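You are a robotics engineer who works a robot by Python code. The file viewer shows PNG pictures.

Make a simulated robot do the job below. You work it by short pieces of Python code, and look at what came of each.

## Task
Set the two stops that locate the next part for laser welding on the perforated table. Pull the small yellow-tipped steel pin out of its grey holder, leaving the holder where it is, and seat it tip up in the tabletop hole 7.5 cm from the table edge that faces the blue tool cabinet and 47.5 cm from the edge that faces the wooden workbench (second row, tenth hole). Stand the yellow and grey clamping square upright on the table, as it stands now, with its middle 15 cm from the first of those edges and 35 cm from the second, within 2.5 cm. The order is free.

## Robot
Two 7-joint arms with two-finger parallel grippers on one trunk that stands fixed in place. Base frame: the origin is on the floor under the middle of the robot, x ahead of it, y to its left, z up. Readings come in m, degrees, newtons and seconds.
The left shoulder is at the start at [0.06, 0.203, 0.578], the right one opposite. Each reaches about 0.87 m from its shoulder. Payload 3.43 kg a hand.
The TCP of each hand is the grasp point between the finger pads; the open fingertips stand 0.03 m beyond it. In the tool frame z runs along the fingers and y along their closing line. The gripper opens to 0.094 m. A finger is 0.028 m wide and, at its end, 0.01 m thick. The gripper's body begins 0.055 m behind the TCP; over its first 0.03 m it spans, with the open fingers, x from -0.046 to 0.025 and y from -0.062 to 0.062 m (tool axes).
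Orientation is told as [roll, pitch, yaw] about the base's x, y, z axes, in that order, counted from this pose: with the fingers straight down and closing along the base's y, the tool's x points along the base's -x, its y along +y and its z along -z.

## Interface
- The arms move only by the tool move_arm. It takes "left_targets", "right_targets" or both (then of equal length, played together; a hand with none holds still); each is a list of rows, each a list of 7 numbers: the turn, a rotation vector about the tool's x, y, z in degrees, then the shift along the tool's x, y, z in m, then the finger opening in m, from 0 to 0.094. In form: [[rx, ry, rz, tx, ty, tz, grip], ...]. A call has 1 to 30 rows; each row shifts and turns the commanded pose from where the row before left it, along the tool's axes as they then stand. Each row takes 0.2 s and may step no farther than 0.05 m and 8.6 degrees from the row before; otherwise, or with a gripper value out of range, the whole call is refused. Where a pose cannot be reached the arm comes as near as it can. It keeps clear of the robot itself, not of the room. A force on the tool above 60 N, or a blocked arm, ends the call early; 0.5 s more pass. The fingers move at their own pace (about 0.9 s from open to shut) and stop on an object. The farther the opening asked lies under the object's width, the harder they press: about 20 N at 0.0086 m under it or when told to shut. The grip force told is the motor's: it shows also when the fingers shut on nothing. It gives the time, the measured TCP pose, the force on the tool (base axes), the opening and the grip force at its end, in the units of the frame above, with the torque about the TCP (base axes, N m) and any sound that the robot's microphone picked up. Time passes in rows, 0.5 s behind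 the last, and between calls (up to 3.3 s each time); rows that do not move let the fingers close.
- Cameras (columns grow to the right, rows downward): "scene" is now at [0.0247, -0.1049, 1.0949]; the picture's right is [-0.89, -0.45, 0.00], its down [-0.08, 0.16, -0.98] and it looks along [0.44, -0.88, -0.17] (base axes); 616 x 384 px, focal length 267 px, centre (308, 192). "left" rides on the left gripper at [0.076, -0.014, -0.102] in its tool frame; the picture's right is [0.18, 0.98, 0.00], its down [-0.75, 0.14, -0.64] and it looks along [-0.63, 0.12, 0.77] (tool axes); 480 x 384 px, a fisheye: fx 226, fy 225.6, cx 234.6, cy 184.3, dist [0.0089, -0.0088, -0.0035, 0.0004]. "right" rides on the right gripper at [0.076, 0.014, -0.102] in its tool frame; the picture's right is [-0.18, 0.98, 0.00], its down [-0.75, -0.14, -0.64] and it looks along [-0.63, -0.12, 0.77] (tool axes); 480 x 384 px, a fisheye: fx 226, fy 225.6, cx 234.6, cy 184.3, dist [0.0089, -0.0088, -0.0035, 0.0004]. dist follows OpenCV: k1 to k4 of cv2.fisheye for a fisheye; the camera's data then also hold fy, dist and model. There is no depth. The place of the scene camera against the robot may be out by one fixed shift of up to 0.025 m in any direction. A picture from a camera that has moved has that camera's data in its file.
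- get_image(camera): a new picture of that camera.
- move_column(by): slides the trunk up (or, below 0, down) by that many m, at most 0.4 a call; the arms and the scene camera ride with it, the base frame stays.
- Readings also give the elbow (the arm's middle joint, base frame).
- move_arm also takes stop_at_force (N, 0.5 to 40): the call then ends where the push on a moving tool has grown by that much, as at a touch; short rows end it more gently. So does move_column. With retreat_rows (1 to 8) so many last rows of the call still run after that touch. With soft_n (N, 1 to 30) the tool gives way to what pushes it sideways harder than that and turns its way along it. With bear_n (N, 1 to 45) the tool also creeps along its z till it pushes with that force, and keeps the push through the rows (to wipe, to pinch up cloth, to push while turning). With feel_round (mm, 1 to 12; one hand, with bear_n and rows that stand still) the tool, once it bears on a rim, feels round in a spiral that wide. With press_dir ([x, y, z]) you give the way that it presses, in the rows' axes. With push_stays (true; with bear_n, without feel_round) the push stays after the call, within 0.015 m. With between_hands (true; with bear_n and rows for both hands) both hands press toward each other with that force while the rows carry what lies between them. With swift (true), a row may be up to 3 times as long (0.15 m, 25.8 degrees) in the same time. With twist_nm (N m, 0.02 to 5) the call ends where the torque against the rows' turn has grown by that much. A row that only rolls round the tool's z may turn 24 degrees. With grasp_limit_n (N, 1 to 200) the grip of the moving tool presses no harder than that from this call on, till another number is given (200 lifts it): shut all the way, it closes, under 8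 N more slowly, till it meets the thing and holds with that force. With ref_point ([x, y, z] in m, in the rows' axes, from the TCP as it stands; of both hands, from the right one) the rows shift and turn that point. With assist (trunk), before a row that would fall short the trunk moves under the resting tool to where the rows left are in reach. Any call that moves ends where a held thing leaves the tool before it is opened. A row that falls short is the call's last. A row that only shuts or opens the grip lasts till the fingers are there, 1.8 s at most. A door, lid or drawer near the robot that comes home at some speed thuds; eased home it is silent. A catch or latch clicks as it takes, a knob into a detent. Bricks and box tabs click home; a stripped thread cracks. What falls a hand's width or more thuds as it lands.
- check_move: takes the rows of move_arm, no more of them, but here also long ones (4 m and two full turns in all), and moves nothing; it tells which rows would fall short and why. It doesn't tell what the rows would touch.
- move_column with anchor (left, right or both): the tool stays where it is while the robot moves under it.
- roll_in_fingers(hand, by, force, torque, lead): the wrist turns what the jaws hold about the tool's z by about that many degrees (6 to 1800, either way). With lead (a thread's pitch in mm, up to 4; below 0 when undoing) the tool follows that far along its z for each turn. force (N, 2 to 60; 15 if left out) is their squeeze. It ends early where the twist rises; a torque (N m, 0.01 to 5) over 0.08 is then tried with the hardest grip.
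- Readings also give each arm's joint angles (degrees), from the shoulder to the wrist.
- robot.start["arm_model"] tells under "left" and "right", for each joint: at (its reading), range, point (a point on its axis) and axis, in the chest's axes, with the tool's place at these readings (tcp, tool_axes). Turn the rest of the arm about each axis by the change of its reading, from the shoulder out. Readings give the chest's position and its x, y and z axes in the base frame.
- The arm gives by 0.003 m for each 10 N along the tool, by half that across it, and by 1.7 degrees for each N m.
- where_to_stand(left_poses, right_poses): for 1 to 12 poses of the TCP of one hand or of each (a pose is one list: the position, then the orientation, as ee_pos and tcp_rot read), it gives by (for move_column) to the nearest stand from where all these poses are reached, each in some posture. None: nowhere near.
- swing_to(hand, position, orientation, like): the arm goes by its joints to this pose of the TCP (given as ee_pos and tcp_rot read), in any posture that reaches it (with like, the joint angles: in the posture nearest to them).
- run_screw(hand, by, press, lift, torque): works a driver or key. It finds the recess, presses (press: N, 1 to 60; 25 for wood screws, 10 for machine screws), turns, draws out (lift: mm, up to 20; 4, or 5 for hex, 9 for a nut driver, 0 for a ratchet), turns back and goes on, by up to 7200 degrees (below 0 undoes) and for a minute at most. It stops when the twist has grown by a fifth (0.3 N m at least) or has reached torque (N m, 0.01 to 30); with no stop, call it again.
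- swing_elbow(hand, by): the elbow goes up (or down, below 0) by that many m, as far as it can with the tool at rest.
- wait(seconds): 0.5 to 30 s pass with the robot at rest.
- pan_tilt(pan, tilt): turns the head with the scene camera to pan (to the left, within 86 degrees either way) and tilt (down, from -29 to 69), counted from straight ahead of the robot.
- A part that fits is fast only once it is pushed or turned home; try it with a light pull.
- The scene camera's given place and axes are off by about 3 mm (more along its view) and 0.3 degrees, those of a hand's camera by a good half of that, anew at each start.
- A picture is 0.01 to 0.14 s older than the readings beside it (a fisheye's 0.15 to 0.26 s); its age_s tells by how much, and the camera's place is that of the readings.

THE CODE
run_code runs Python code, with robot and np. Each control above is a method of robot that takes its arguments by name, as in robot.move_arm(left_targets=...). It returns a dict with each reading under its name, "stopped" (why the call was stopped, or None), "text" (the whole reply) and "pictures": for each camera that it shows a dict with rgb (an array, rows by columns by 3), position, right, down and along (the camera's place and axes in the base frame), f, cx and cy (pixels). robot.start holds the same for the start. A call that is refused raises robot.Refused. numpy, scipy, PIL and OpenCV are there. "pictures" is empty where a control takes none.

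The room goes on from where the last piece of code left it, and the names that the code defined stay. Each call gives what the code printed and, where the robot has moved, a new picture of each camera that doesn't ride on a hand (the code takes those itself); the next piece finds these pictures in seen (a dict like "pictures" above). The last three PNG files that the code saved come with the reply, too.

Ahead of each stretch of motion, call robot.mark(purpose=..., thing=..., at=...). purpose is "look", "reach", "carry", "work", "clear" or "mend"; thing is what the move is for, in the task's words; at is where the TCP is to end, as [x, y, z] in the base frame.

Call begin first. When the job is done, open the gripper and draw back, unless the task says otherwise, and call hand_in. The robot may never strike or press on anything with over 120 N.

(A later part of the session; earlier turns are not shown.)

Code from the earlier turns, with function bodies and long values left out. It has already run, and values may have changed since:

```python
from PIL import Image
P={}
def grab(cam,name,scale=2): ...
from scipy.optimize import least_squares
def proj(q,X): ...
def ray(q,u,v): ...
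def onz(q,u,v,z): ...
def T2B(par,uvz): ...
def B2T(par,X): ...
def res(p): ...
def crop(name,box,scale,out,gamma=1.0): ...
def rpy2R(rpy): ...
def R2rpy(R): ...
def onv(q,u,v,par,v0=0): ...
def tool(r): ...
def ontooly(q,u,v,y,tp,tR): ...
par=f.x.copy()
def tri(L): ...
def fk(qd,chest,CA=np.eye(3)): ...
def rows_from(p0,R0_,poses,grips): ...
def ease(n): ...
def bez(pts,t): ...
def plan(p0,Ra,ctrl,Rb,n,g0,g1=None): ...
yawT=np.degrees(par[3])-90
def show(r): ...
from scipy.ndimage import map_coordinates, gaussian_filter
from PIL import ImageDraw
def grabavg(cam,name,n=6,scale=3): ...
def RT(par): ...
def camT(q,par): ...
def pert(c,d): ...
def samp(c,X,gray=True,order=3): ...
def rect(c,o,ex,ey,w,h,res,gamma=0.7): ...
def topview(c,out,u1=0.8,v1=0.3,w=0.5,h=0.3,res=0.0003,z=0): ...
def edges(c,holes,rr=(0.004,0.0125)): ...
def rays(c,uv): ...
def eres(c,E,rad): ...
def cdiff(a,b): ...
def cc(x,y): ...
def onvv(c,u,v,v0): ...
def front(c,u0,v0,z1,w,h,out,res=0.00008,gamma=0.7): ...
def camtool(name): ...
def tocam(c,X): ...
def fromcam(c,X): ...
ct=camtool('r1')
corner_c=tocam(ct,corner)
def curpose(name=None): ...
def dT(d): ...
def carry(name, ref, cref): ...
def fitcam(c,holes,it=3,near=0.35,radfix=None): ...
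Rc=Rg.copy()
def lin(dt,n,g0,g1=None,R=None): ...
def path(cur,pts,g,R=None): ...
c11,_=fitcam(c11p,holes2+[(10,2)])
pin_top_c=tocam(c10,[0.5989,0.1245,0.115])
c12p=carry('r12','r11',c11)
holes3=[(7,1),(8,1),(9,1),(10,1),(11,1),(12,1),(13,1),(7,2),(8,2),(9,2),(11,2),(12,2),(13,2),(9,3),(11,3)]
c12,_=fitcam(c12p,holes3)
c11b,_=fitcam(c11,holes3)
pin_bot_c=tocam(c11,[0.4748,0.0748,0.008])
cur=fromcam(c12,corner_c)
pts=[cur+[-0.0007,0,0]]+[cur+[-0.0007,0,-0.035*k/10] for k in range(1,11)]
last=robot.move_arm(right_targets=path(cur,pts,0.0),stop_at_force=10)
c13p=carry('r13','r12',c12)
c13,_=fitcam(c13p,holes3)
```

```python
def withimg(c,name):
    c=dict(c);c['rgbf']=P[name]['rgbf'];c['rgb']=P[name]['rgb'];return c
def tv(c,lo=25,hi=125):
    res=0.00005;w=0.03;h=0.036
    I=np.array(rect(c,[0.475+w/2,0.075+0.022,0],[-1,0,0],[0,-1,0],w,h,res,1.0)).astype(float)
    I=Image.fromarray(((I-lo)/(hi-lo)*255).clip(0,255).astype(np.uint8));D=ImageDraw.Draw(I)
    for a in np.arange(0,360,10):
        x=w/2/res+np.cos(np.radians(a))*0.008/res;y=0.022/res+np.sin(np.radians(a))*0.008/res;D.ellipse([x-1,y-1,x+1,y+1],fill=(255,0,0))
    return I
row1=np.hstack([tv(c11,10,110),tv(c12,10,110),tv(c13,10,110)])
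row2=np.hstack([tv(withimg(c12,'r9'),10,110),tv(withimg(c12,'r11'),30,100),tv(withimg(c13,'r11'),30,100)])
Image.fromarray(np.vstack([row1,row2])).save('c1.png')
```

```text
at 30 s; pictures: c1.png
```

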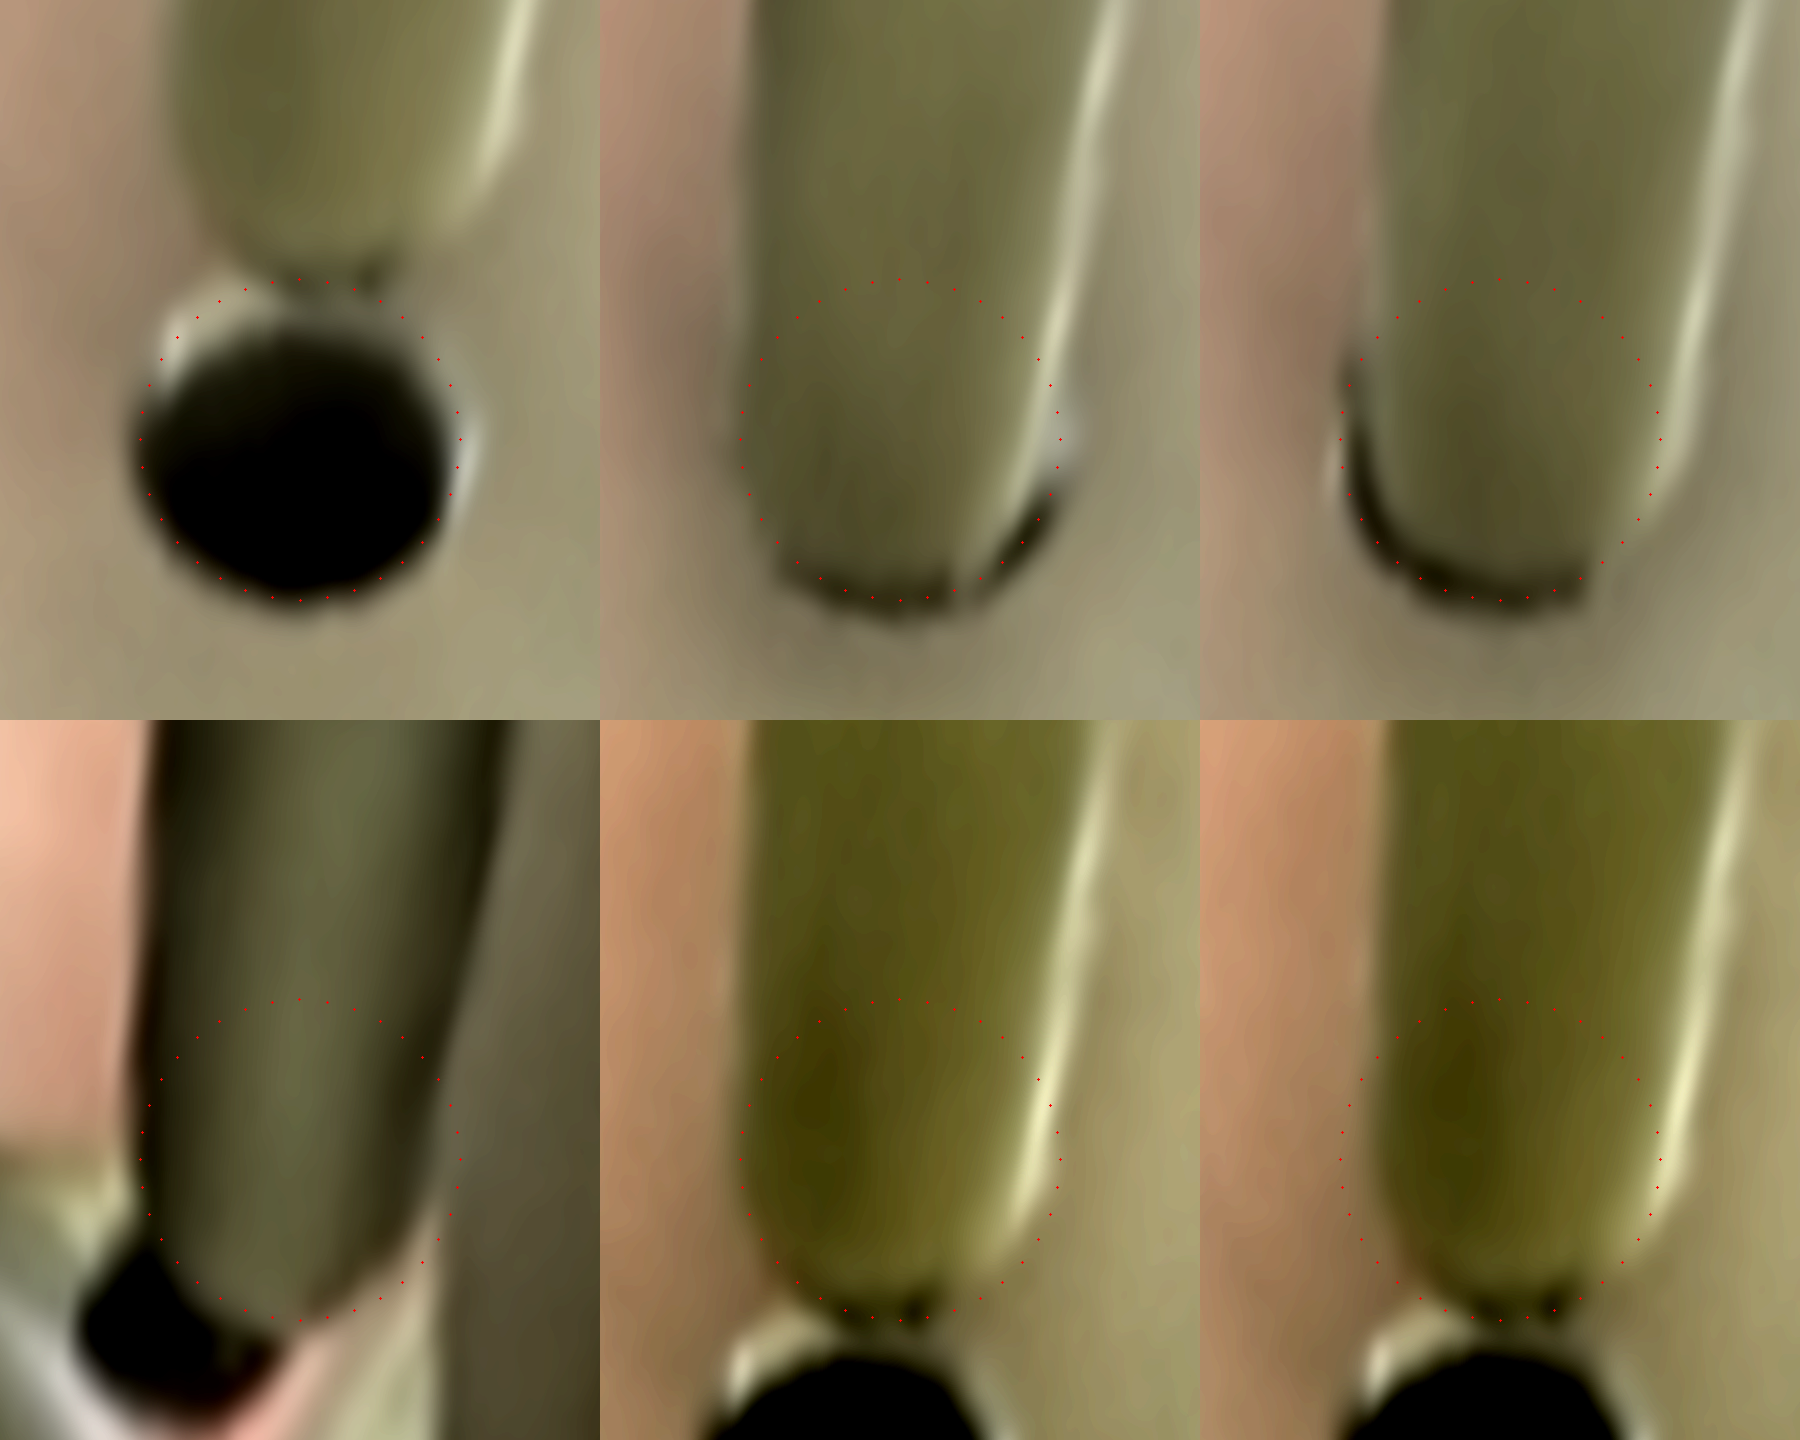

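```python
cur=fromcam(c13,corner_c)
down=[float(x) for x in Rc.T@[0,0,-1]]
pts=[cur+[0.0003*min(k,4),0,0] for k in range(1,9)]
last=robot.move_arm(right_targets=path(cur,pts,0.0),bear_n=3,press_dir=down);show(last)
def look(name,ref,cref,hs=None):
    grabavg('right',name,scale=0)
    cp=carry(name,ref,cref)
    c,_=fitcam(cp,hs or holes3);cdiff(c,cp)
    print('corner',fromcam(c,corner_c).round(4))
    print('pin',fromcam(c,pin_top_c).round(4),fromcam(c,pin_bot_c).round(4))
    front(c,0.475,0.075,0.06,0.07,0.075,'f_'+name+'.png',gamma=0.55)
    return c
c14=look('r14','r13',c13)
```

```text
t 32.1 stopped None
right_ee_pos: [0.3091, -0.593, 0.9204]
right_tcp_rot: [-0.2, -45.3, -45.0]
right_wrist_force: [-1.3, -1.1, 3.1]
right_mean force: [0.11, -1.11, 2.53]
right_moment: [-0.04, 0.01, -0.01]
right_finger_gap: 0.0139
right_grip_force: 20.2
right_joint angles: [-3.7, -26.5, -24.9, 97.2, -46.3, 55.8, 22.7]
right_elbow: [-0.0614, -0.3338, 0.9872]
right joints allow a turn about the tool's z of: [220.0, -210.0]
trunk travel left (down, up): [-0.249, 0.001]
chest position: [0.0012, -0.0002, 0.6933]
table coords [[0.4767 0.0646 0.0725]]
373 rad 0.00847 rms 0.712
dpos mm [-1.32 -0.28 -1.81] drot deg [-0.038  0.066 -0.032]
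corner [0.4747 0.0728 0.0406]
pin [0.4741 0.0738 0.0456] [ 0.4738  0.0743 -0.0031]
at 32 s; pictures: scene, f_r14.png
```

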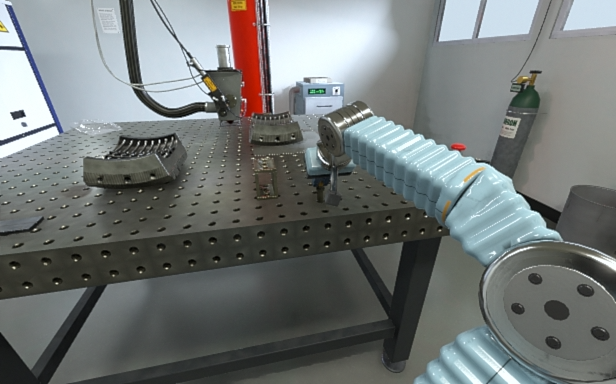

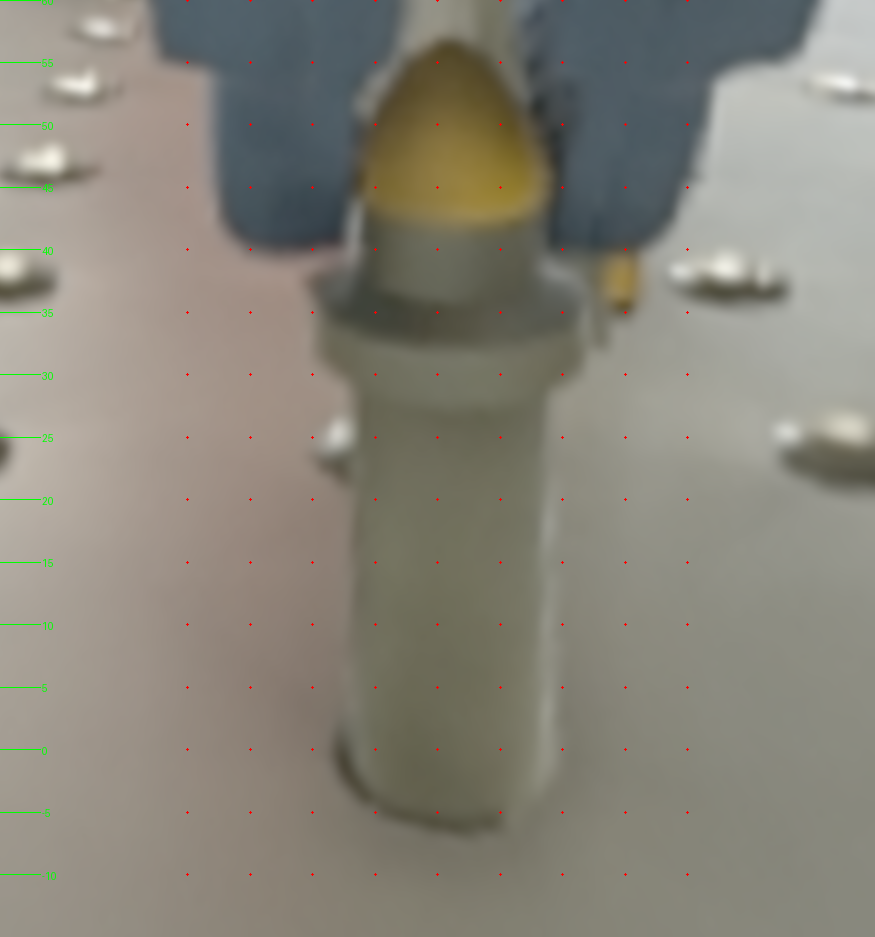

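```python
last=robot.move_arm(right_targets=[[0,0,0,0,0,0,0.0]]*5,bear_n=8,press_dir=down,feel_round=3);show(last)
c15=look('r15','r14',c14)
```

```text
t 48.9 stopped None
right_ee_pos: [0.3095, -0.5937, 0.9187]
right_tcp_rot: [0.1, -45.2, -44.3]
right_wrist_force: [1.6, 0.0, 7.5]
right_mean force: [0.9, -1.0, 6.93]
right_moment: [-0.03, -0.16, 0.0]
right_finger_gap: 0.0139
right_grip_force: 19.9
right_joint angles: [-2.6, -26.3, -25.2, 97.0, -44.1, 54.8, 20.2]
right_elbow: [-0.0647, -0.3321, 0.9887]
right joints allow a turn about the tool's z of: [220.0, -210.0]
the right tool went since the first touch: [0.0, -0.0013, -0.0015]
trunk travel left (down, up): [-0.249, 0.001]
chest position: [0.0013, 0.0, 0.6933]
table coords [[0.4765 0.0654 0.0708]]
343 rad 0.00849 rms 0.633
dpos mm [ 3.55 -0.07  0.69] drot deg [ 0.22  -0.331  1.561]
corner [0.4747 0.0738 0.039 ]
pin [0.474  0.0748 0.0441] [ 0.4741  0.0753 -0.0046]
at 49 s; pictures: scene, f_r15.png
```

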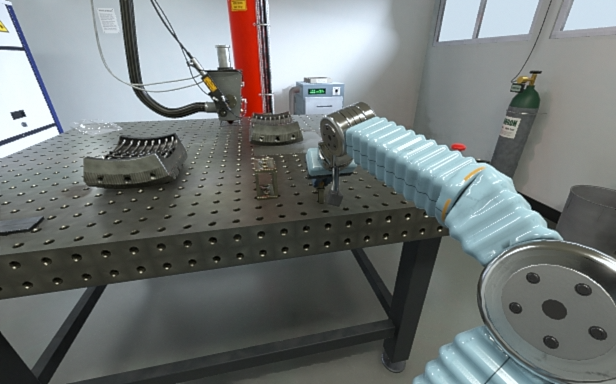

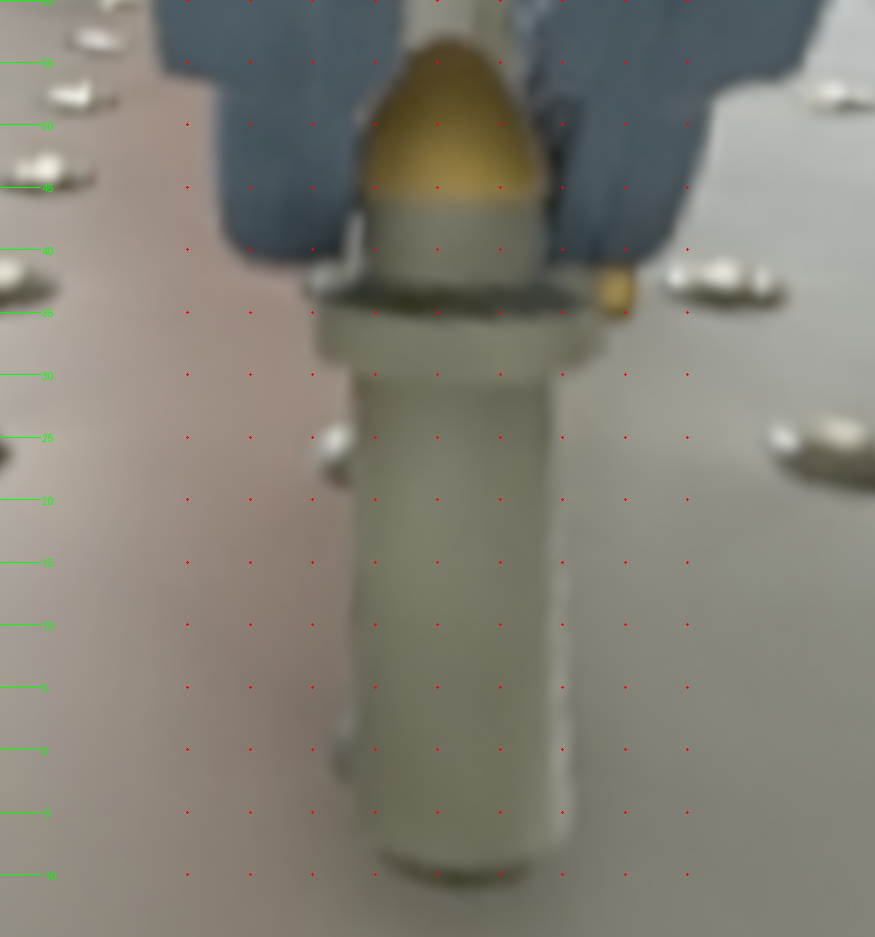

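```python
prof=[(0,0.0072),(0.0008,0.0077),(0.032,0.0077),(0.032,0.0106),(0.0369,0.0106),(0.0369,0.0069),(0.045,0.0071),(0.0565,0.001)]
def axis(al,be):
    a=np.array([np.tan(np.radians(be)),np.tan(np.radians(al)),1]);return a/np.linalg.norm(a)
def overlay(c,B,ax,res=0.00008,w=0.04,h=0.08,z1=0.064,lo=15,hi=120):
    I=np.array(rect(c,[0.475+w/2,0.075,z1],[-1,0,0],[0,0,-1],w,h,res,1.0)).astype(float)
    I=Image.fromarray(((I-lo)/(hi-lo)*255).clip(0,255).astype(np.uint8));D=ImageDraw.Draw(I)
    e1=np.cross(ax,[0,1,0]);e1/=np.linalg.norm(e1);e2=np.cross(ax,e1)
    def dot(X,col):
        d=X-c['position'];Y=c['position']+d*(0.075-c['position'][1])/d[1]
        x=(0.475+w/2-Y[0])/res;y=(z1-Y[2])/res;D.ellipse([x-1,y-1,x+1,y+1],fill=col)
    for a in np.radians(np.arange(0,360,10)):
        for s_,r in prof:
            e=np.cos(a)*e1+np.sin(a)*e2
            if e[1]<0.2: dot(np.array(B)+s_*ax+r*e,(0,255,255))
        dot(np.array([0.475+0.008*np.cos(a),0.075+0.008*np.sin(a),0]),(255,0,0))
    return I
Gp=np.array([0.4741,0.0748,0.0456])
ims=[overlay(c13,[0.4738,0.075,0.0002],axis(0,0))]
for al in (10,13):
    ax=axis(al,1);ims.append(overlay(c15,Gp-0.0452*ax,ax));print(Gp-0.0452*ax)
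Image.fromarray(np.hstack(ims)).save('c1.png')
```

```text
[0.47332313 0.06695226 0.00109326]
[0.47333136 0.06463368 0.00156484]
at 49 s; pictures: c1.png
```

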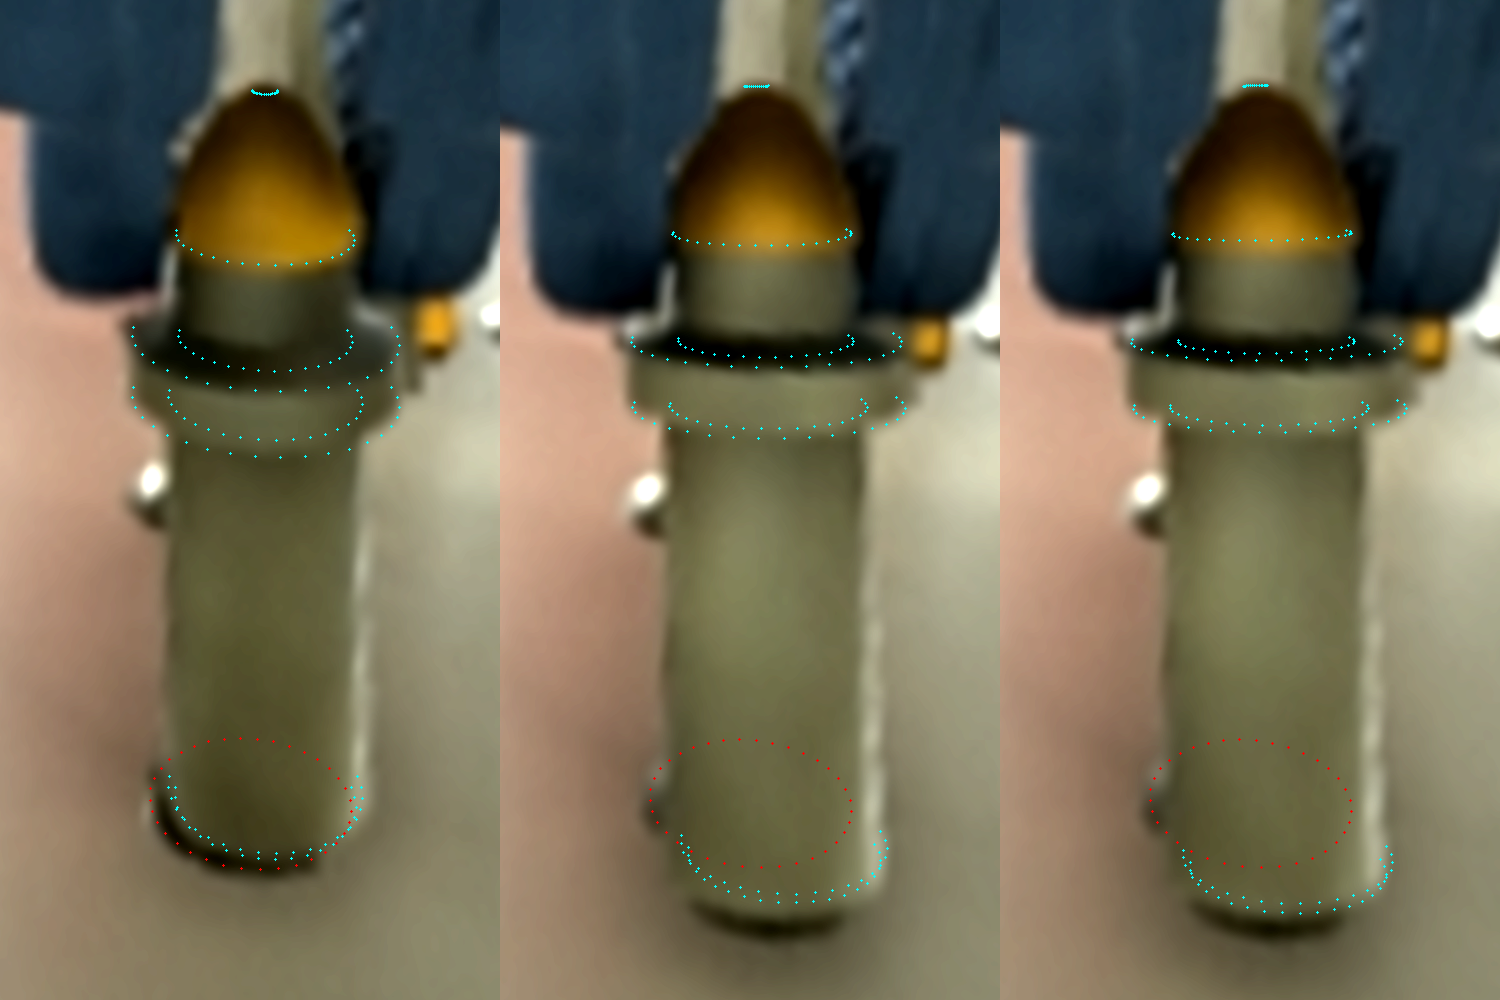

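```python
ax=axis(12.5,0.5);B=np.array([0.4737,0.065,0.001])
Bc=tocam(c15,B);Tc=tocam(c15,B+0.045*ax)
def pinnow(c):
    b=fromcam(c,Bc);t=fromcam(c,Tc);a=(t-b)/np.linalg.norm(t-b)
    print('bottom',b.round(4),'lean v',np.degrees(np.arctan2(a[1],a[2])).round(1),'lean u',np.degrees(np.arctan2(a[0],a[2])).round(1));return b,a
def look(name,ref,cref,hs=None):
    grabavg('right',name,scale=0)
    cp=carry(name,ref,cref)
    c,_=fitcam(cp,hs or holes3,it=4);cdiff(c,cp)
    print('corner',fromcam(c,corner_c).round(4))
    b,a=pinnow(c)
    A=overlay(c,b,a);T=tv(c,10,110).resize((833,1000))
    Image.fromarray(np.hstack([A,T])).save('f_'+name+'.png')
    return c
robot.mark(purpose="mend", thing="yellow-tipped steel pin", at=[float(x) for x in np.array(last['right_ee_pos'])+dT([0.001,0.011,0])])
pts=[np.array([0,0,0.0015]),np.array([0.0005,0.003,0.002]),np.array([0.0009,0.006,0.002]),np.array([0.0011,0.008,0.0015])]
last=robot.move_arm(right_targets=path(np.zeros(3),pts+[pts[-1]]*2,0.0));show(last)
c16=look('r16','r14',c14)
```

```text
t 50.2 stopped None
right_ee_pos: [0.315, -0.5986, 0.9165]
right_tcp_rot: [0.0, -45.1, -45.1]
right_wrist_force: [-0.4, -0.3, 0.1]
right_mean force: [0.26, -0.15, -0.07]
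right_moment: [0.01, -0.01, -0.01]
right_finger_gap: 0.0138
right_grip_force: 20.5
right_joint angles: [-2.3, -24.8, -25.6, 96.2, -44.1, 54.3, 21.0]
right_elbow: [-0.0523, -0.3333, 0.9941]
right joints allow a turn about the tool's z of: [220.0, -210.0]
trunk travel left (down, up): [-0.249, 0.001]
chest position: [0.0014, -0.0003, 0.6932]
table coords [[0.4769 0.0727 0.0686]]
282 rad 0.00842 rms 0.631
dpos mm [ 0.26 -1.03 -0.66] drot deg [0.026 0.171 0.106]
corner [0.4752 0.0804 0.0376]
bottom [ 4.739e-01  7.150e-02 -4.000e-04] lean v 12.8 lean u 1.0
at 50 s; pictures: scene, f_r16.png
```

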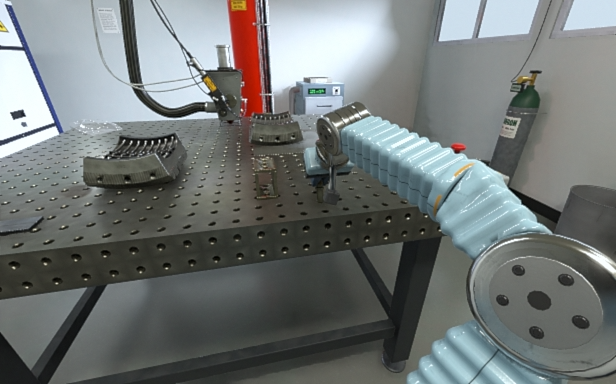

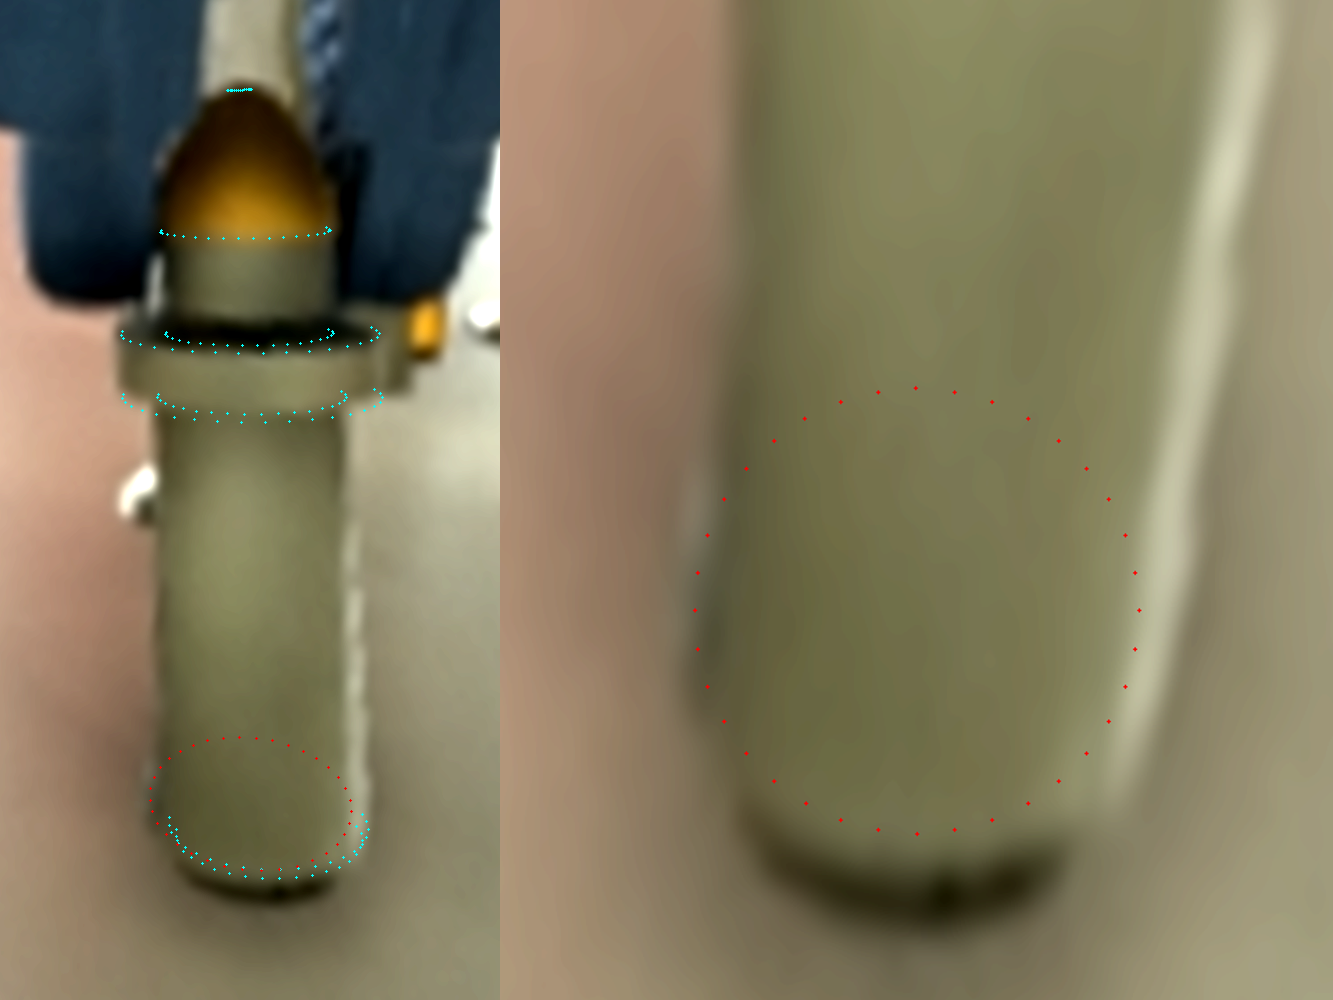

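```python
def fr(c,lo=15,hi=120,res=0.00006,w=0.03,h=0.075,z1=0.062,u0=0.4738):
    I=np.array(rect(c,[u0+w/2,0.075,z1],[-1,0,0],[0,0,-1],w,h,res,1.0)).astype(float)
    J=Image.fromarray((((I-lo)/(hi-lo)).clip(0,1)**0.7*255).astype(np.uint8));D=ImageDraw.Draw(J)
    for z in np.arange(0.06,z1-h,-0.005):
        y=(z1-z)/res;D.line([0,y,20,y],fill=(0,255,0));D.text((22,y-5),f'{z*1000:.0f}',fill=(0,255,0))
    return J,I
outs=[fr(withimg(c13,n),lo=5) for n in('r13','r15','r16')]
Image.fromarray(np.hstack([o[0] for o in outs])).save('c1.png')
from scipy.signal import find_peaks
for J,I in outs:
    pr=I[:,230:290].mean(1);z=62-np.arange(len(pr))*0.06
    g=np.gradient(gaussian_filter(pr.mean(1),3));k,_=find_peaks(np.abs(g),height=0.2)
    print([(round(z[i],2),round(g[i],2)) for i in k])
    g=np.gradient(gaussian_filter(pr[:,0]-pr[:,2],3));print('yellow',z[g.argmin()])
```

```text
[(np.float64(57.2), np.float64(-2.19)), (np.float64(51.92), np.float64(0.31)), (np.float64(49.88), np.float64(0.36)), (np.float64(47.42), np.float64(0.24)), (np.float64(44.0), np.float64(0.25)), (np.float64(42.68), np.float64(-0.7)), (np.float64(36.38), np.float64(-0.63)), (np.float64(32.6), np.float64(1.11)), (np.float64(27.92), np.float64(-0.52)), (np.float64(-4.66), np.float64(-0.62)), (np.float64(-6.16), np.float64(1.31))]
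yellow 42.620000000000005
[(np.float64(58.82), np.float64(-1.76)), (np.float64(51.32), np.float64(0.37)), (np.float64(49.64), np.float64(0.47)), (np.float64(49.1), np.float64(0.47)), (np.float64(47.66), np.float64(0.3)), (np.float64(45.56), np.float64(-0.33)), (np.float64(38.9), np.float64(-1.46)), (np.float64(36.08), np.float64(2.02)), (np.float64(31.04), np.float64(-0.44)), (np.float64(-7.84), np.float64(-1.36)), (np.float64(-9.58), np.float64(1.2))]
yellow 45.68
[(np.float64(58.88), np.float64(-2.28)), (np.float64(51.14), np.float64(0.41)), (np.float64(49.52), np.float64(0.49)), (np.float64(47.3), np.float64(0.24)), (np.float64(45.68), np.float64(-0.3)), (np.float64(38.96), np.float64(-1.5)), (np.float64(36.26), np.float64(2.39)), (np.float64(31.34), np.float64(-0.41)), (np.float64(-8.32), np.float64(-1.15)), (np.float64(-10.0), np.float64(1.16))]
yellow 45.8
at 50 s; pictures: c1.png
```

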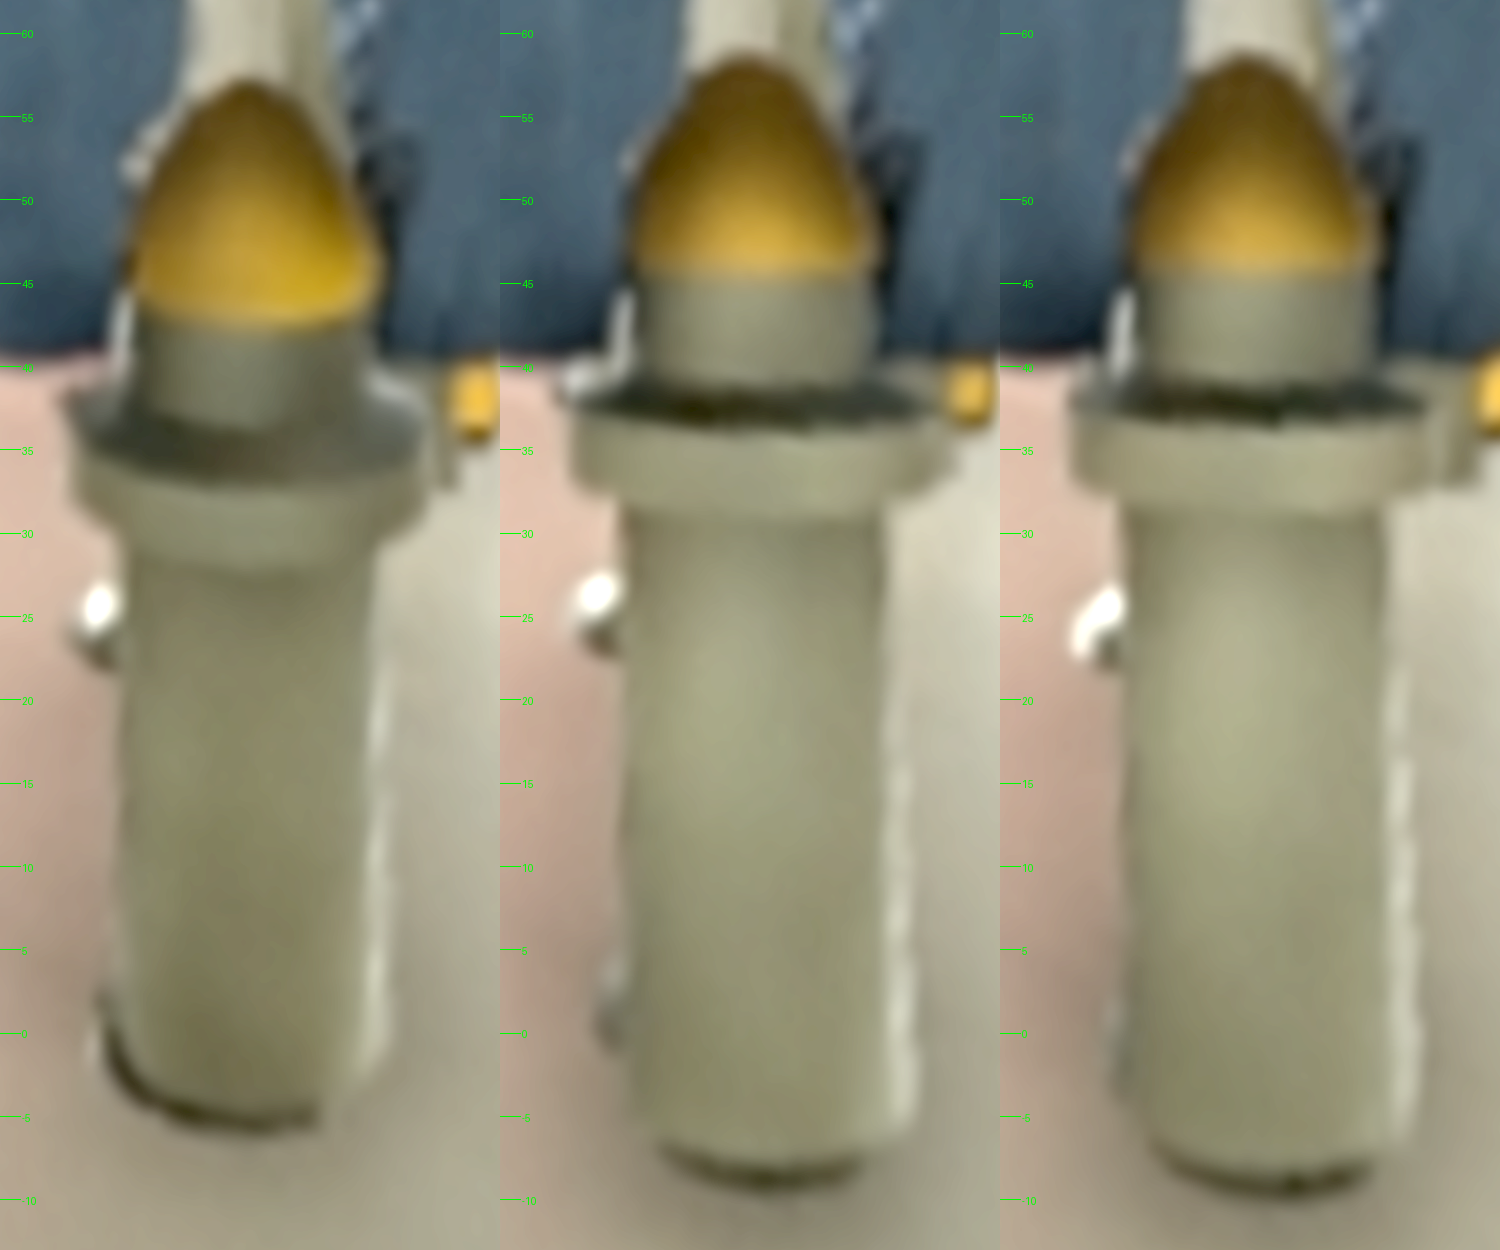

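```python
cv_,cz_=c13['position'][1:]
rr=np.array([0,0.0071,0.0069,0.0106,0.0106,0.0073])
z13=np.array([57.2,42.62,36.38,32.6,27.92,-5.41])/1000
z15=np.array([58.82,45.68,38.9,36.08,31.04,-8.71])/1000
z16=np.array([58.88,45.8,38.96,36.26,31.34,-9.16])/1000
def app(p,ss):
    gv,gz,al=p
    v=gv+ss*np.sin(al)-rr*np.cos(al);z=gz+ss*np.cos(al)+rr*np.sin(al)
    return cz_+(z-cz_)*(0.075-cv_)/(v-cv_)
for gv0,al0 in((0.075,0),(0.074,0),(0.0745,np.radians(1))):
    ss=least_squares(lambda ss:app([gv0,0.0455,al0],ss)-z13,np.zeros(6)).x
    print('s',(ss*1000).round(1))
    for zz,cn in((z15,c15),(z16,c16)):
        for wt in (1,0.05):
            f=least_squares(lambda p:np.r_[app(p,ss)-zz,wt*(p[0]-gv0)]*1000,[gv0,0.046,0.2])
            b=np.array([0.4738,f.x[0]+ss[-1]*np.sin(f.x[2]),f.x[1]+ss[-1]*np.cos(f.x[2])])
            print(' ',(f.x[:2]*1000).round(1),np.degrees(f.x[2]).round(1),f.fun.round(2),'bottom',fromcam(cn,tocam(c13,b)).round(4))
```

```text
s [ 11.7  -0.4  -6.4  -8.5 -12.8 -45.8]
  [75.  46.8] 12.8 [-0.05 -0.02  0.11 -0.01 -0.04  0.   -0.01] bottom [4.743e-01 6.490e-02 4.000e-04]
  [74.9 46.8] 12.7 [-0.03 -0.01  0.11 -0.02 -0.05 -0.   -0.  ] bottom [4.743e-01 6.490e-02 4.000e-04]
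  [75.  46.7] 14.2 [-0.14  0.02  0.18  0.04 -0.14  0.03 -0.02] bottom [ 0.4745  0.0702 -0.0007]
  [74.7 46.9] 14.0 [-0.07  0.03  0.19  0.02 -0.17  0.01 -0.02] bottom [ 0.4745  0.0701 -0.0006]
s [ 11.9  -0.1  -6.   -8.1 -12.4 -45.2]
  [74.  46.7] 12.8 [-0.08 -0.02  0.11 -0.   -0.03  0.02 -0.02] bottom [0.4743 0.064  0.001 ]
  [73.8 46.8] 12.7 [-0.03 -0.01  0.11 -0.02 -0.05 -0.   -0.01] bottom [0.4743 0.0639 0.0011]
  [74.  46.7] 14.2 [-0.18  0.01  0.18  0.05 -0.13  0.05 -0.04] bottom [ 4.745e-01  6.940e-02 -1.000e-04]
  [73.5 46.9] 13.9 [-0.07  0.03  0.18  0.02 -0.17  0.01 -0.02] bottom [0.4745 0.0692 0.    ]
s [ 11.8  -0.4  -6.3  -8.4 -12.7 -45.1]
  [74.4 46.7] 14.2 [-0.19 -0.05  0.11  0.03  0.01  0.07 -0.06] bottom [0.4743 0.0634 0.0013]
  [73.8 47. ] 13.7 [-0.03 -0.02  0.11 -0.01 -0.05  0.   -0.04] bottom [0.4743 0.0631 0.0015]
  [74.4 46.6] 15.7 [-0.31 -0.02  0.17  0.08 -0.08  0.11 -0.09] bottom [4.745e-01 6.870e-02 2.000e-04]
  [73.5 47.1] 15.0 [-0.08  0.03  0.18  0.02 -0.16  0.01 -0.05] bottom [0.4745 0.0684 0.0005]
at 50 s; pictures: none, as the robot has not moved
```

```python
ax=axis(14.5,0.3);B=np.array([0.4745,0.069,0.0002])
Bc=tocam(c16,B);Tc=tocam(c16,B+0.045*ax)
pts=[np.array([0.0004,0.0025,0]),np.array([0.0005,0.0048,0]),np.array([0.0005,0.0064,0])]
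last=robot.move_arm(right_targets=path(np.zeros(3),pts+[pts[-1]]*3,0.0));show(last)
print('F table',RT(par)@last['right_mean force'])
c17=look('r17','r16',c16)
def feats(n):
    J,I=fr(withimg(c13,n));pr=I[:,230:290].mean(1);z=62-np.arange(len(pr))*0.06
    g=np.gradient(gaussian_filter(pr.mean(1),3));k,_=find_peaks(np.abs(g),height=0.35)
    print(n,[(float(round(z[i],2)),float(round(g[i],2))) for i in k])
feats('r16');feats('r17')
```

```text
t 51.4 stopped None
right_ee_pos: [0.3205, -0.6044, 0.917]
right_tcp_rot: [0.0, -45.1, -45.1]
right_wrist_force: [0.5, 0.3, -0.3]
right_mean force: [0.29, 0.38, -0.69]
right_moment: [0.0, 0.04, -0.02]
right_finger_gap: 0.0138
right_grip_force: 19.9
right_joint angles: [-2.8, -23.8, -26.7, 95.1, -43.5, 53.9, 20.3]
right_elbow: [-0.0476, -0.3363, 0.9916]
right joints allow a turn about the tool's z of: [220.0, -210.0]
trunk travel left (down, up): [-0.249, 0.001]
chest position: [0.0014, -0.0003, 0.6933]
table coords [[0.4767 0.0807 0.0691]]
F table [ 0.47349254 -0.06561107 -0.69      ]
285 rad 0.0084 rms 0.577
dpos mm [ 1.16 -0.83  0.54] drot deg [ 0.075 -0.223 -0.024]
corner [0.4746 0.0876 0.0378]
bottom [4.739e-01 7.620e-02 3.000e-04] lean v 14.4 lean u 0.3
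r16 [(58.88, -2.28), (51.14, 0.41), (49.52, 0.49), (38.96, -1.5), (36.26, 2.39), (31.34, -0.41), (-8.32, -1.15), (-10.0, 1.16)]
r17 [(58.88, -2.09), (49.94, 0.48), (39.02, -1.47), (36.38, 2.36), (31.34, -0.42), (-8.68, -1.55), (-12.64, 0.78)]
at 51 s; pictures: scene, f_r17.png
```

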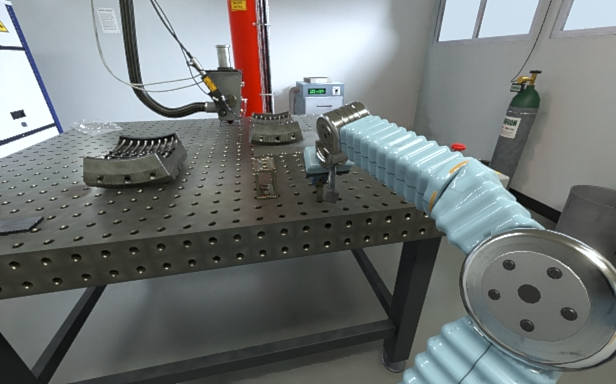

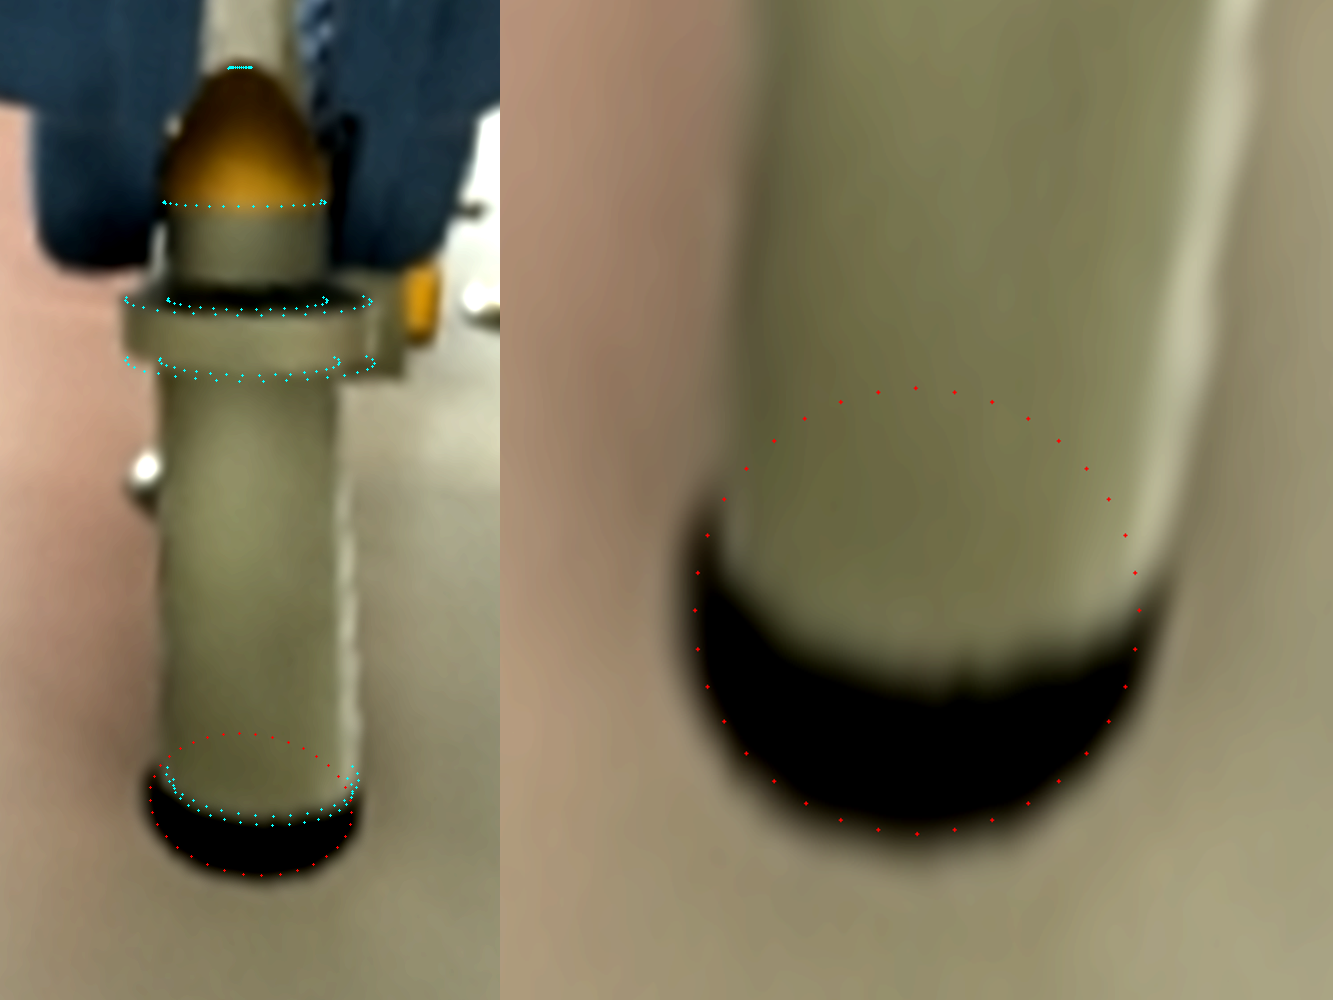

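```python
pts=[np.array([0.0005,-0.0004,0])]*5
last=robot.move_arm(right_targets=path(np.zeros(3),pts,0.0),bear_n=2.5,press_dir=down);show(last)
print('F table',RT(par)@last['right_mean force'])
c18=look('r18','r17',c17);feats('r18')
```

```text
t 52.7 stopped None
right_ee_pos: [0.3206, -0.6028, 0.9132]
right_tcp_rot: [0.0, -45.1, -45.1]
right_wrist_force: [-0.3, 0.2, -0.9]
right_mean force: [0.09, 0.33, -0.75]
right_moment: [-0.03, 0.01, 0.02]
right_finger_gap: 0.0138
right_grip_force: 20.6
right_joint angles: [-2.5, -24.0, -26.7, 96.0, -43.7, 53.2, 20.6]
right_elbow: [-0.0501, -0.3339, 0.9952]
right joints allow a turn about the tool's z of: [220.0, -210.0]
trunk travel left (down, up): [-0.249, 0.001]
chest position: [0.0014, -0.0003, 0.6933]
table coords [[0.4779 0.0796 0.0653]]
F table [ 0.29627588 -0.17094034 -0.75      ]
283 rad 0.00846 rms 0.628
dpos mm [-0.57  0.62  1.54] drot deg [0.014 0.08  0.012]
corner [0.4752 0.087  0.0343]
bottom [ 0.4745  0.0755 -0.0031] lean v 14.5 lean u 0.3
r18 [(58.88, -2.17), (51.5, 0.36), (49.88, 0.48), (39.08, -1.52), (36.38, 2.43), (31.46, -0.42), (-7.9, -0.6), (-9.64, 1.66)]
at 53 s; pictures: scene, f_r18.png
```

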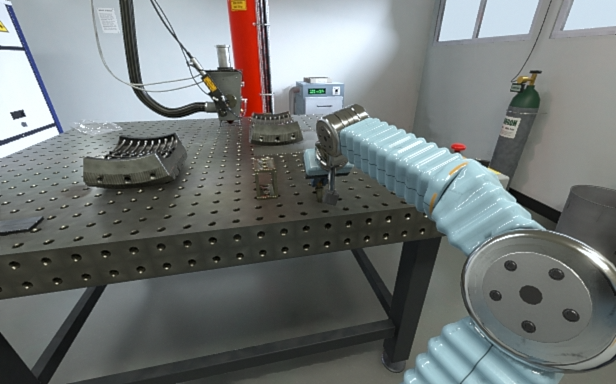

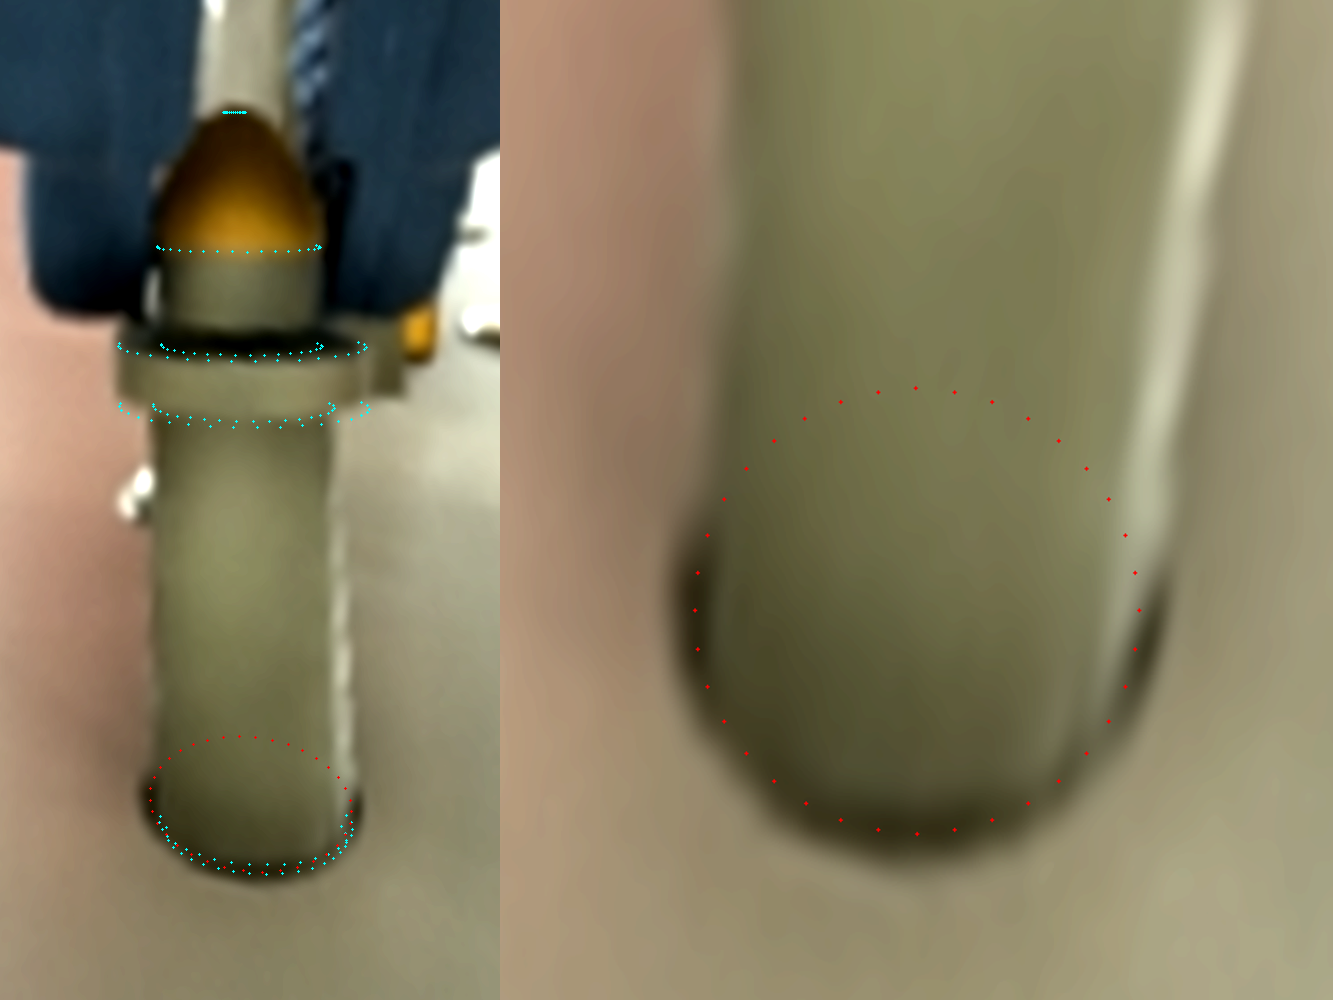

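```python
piv_tool=fromcam(ct,tocam(c18,[0.475,0.075,-0.001]));print(piv_tool)
piv=Rc@piv_tool
poses=[]
ts=ease(8)
for t in ts:
    R=rpy2R([0,-45-15*t,yawT]);poses.append((piv-R@piv_tool+np.array([0,0,-0.005*t**2]),R))
rows=rows_from(np.zeros(3),Rc,poses+[poses[-1]]*3,[0.0]*11)
R60=poses[-1][1]
ck=robot.check_move(right_targets=rows+path(np.zeros(3),[np.array([0,0,-0.03])],0.0,R60))['text'];print(ck)
assert 'every row' in ck
last=robot.move_arm(right_targets=rows,stop_at_force=5);show(last)
if last['stopped'] is None: Rc=R60
print('F table',RT(par)@last.get('right_mean force',last['right_wrist_force']))
holes4=[(7,1),(8,1),(9,1),(10,1),(11,1),(12,1),(13,1),(8,2),(9,2),(11,2),(12,2),(9,3),(11,3)]
c19=look('r19','r18',c18,holes4);feats('r19')
Image.fromarray(P['r19']['rgb']).resize((1440,1152),Image.LANCZOS).rotate(180).save('r19.png')
```

```text
[0.04839286 0.00050447 0.04572228]
every row is in reach
t 55.5 stopped None
right_ee_pos: [0.3076, -0.5888, 0.9071]
right_tcp_rot: [-0.1, -60.0, -45.2]
right_wrist_force: [1.7, 0.1, -1.0]
right_mean force: [1.11, -0.55, -0.48]
right_moment: [-0.05, -0.06, -0.01]
right_finger_gap: 0.0138
right_grip_force: 19.7
right_joint angles: [6.9, -32.0, -20.5, 112.5, -58.2, 33.6, 34.6]
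right_elbow: [-0.0937, -0.3033, 0.9842]
right joints allow a turn about the tool's z of: [240.0, -210.0]
trunk travel left (down, up): [-0.249, 0.001]
chest position: [0.0014, -0.0002, 0.6933]
table coords [[0.4786 0.0606 0.0592]]
F table [ 0.40086225  1.17213884 -0.48      ]
268 rad 0.00795 rms 0.937
dpos mm [-1.29  0.07  0.79] drot deg [ 0.01  -0.07   0.014]
corner [0.4757 0.0764 0.03  ]
bottom [ 0.4749  0.075  -0.009 ] lean v -0.4 lean u 0.3
r19 [(58.52, -2.12), (38.9, -1.13), (36.14, 1.89), (31.1, -0.77), (2.78, 1.41)]
at 56 s; pictures: scene, f_r19.png, r19.png
```

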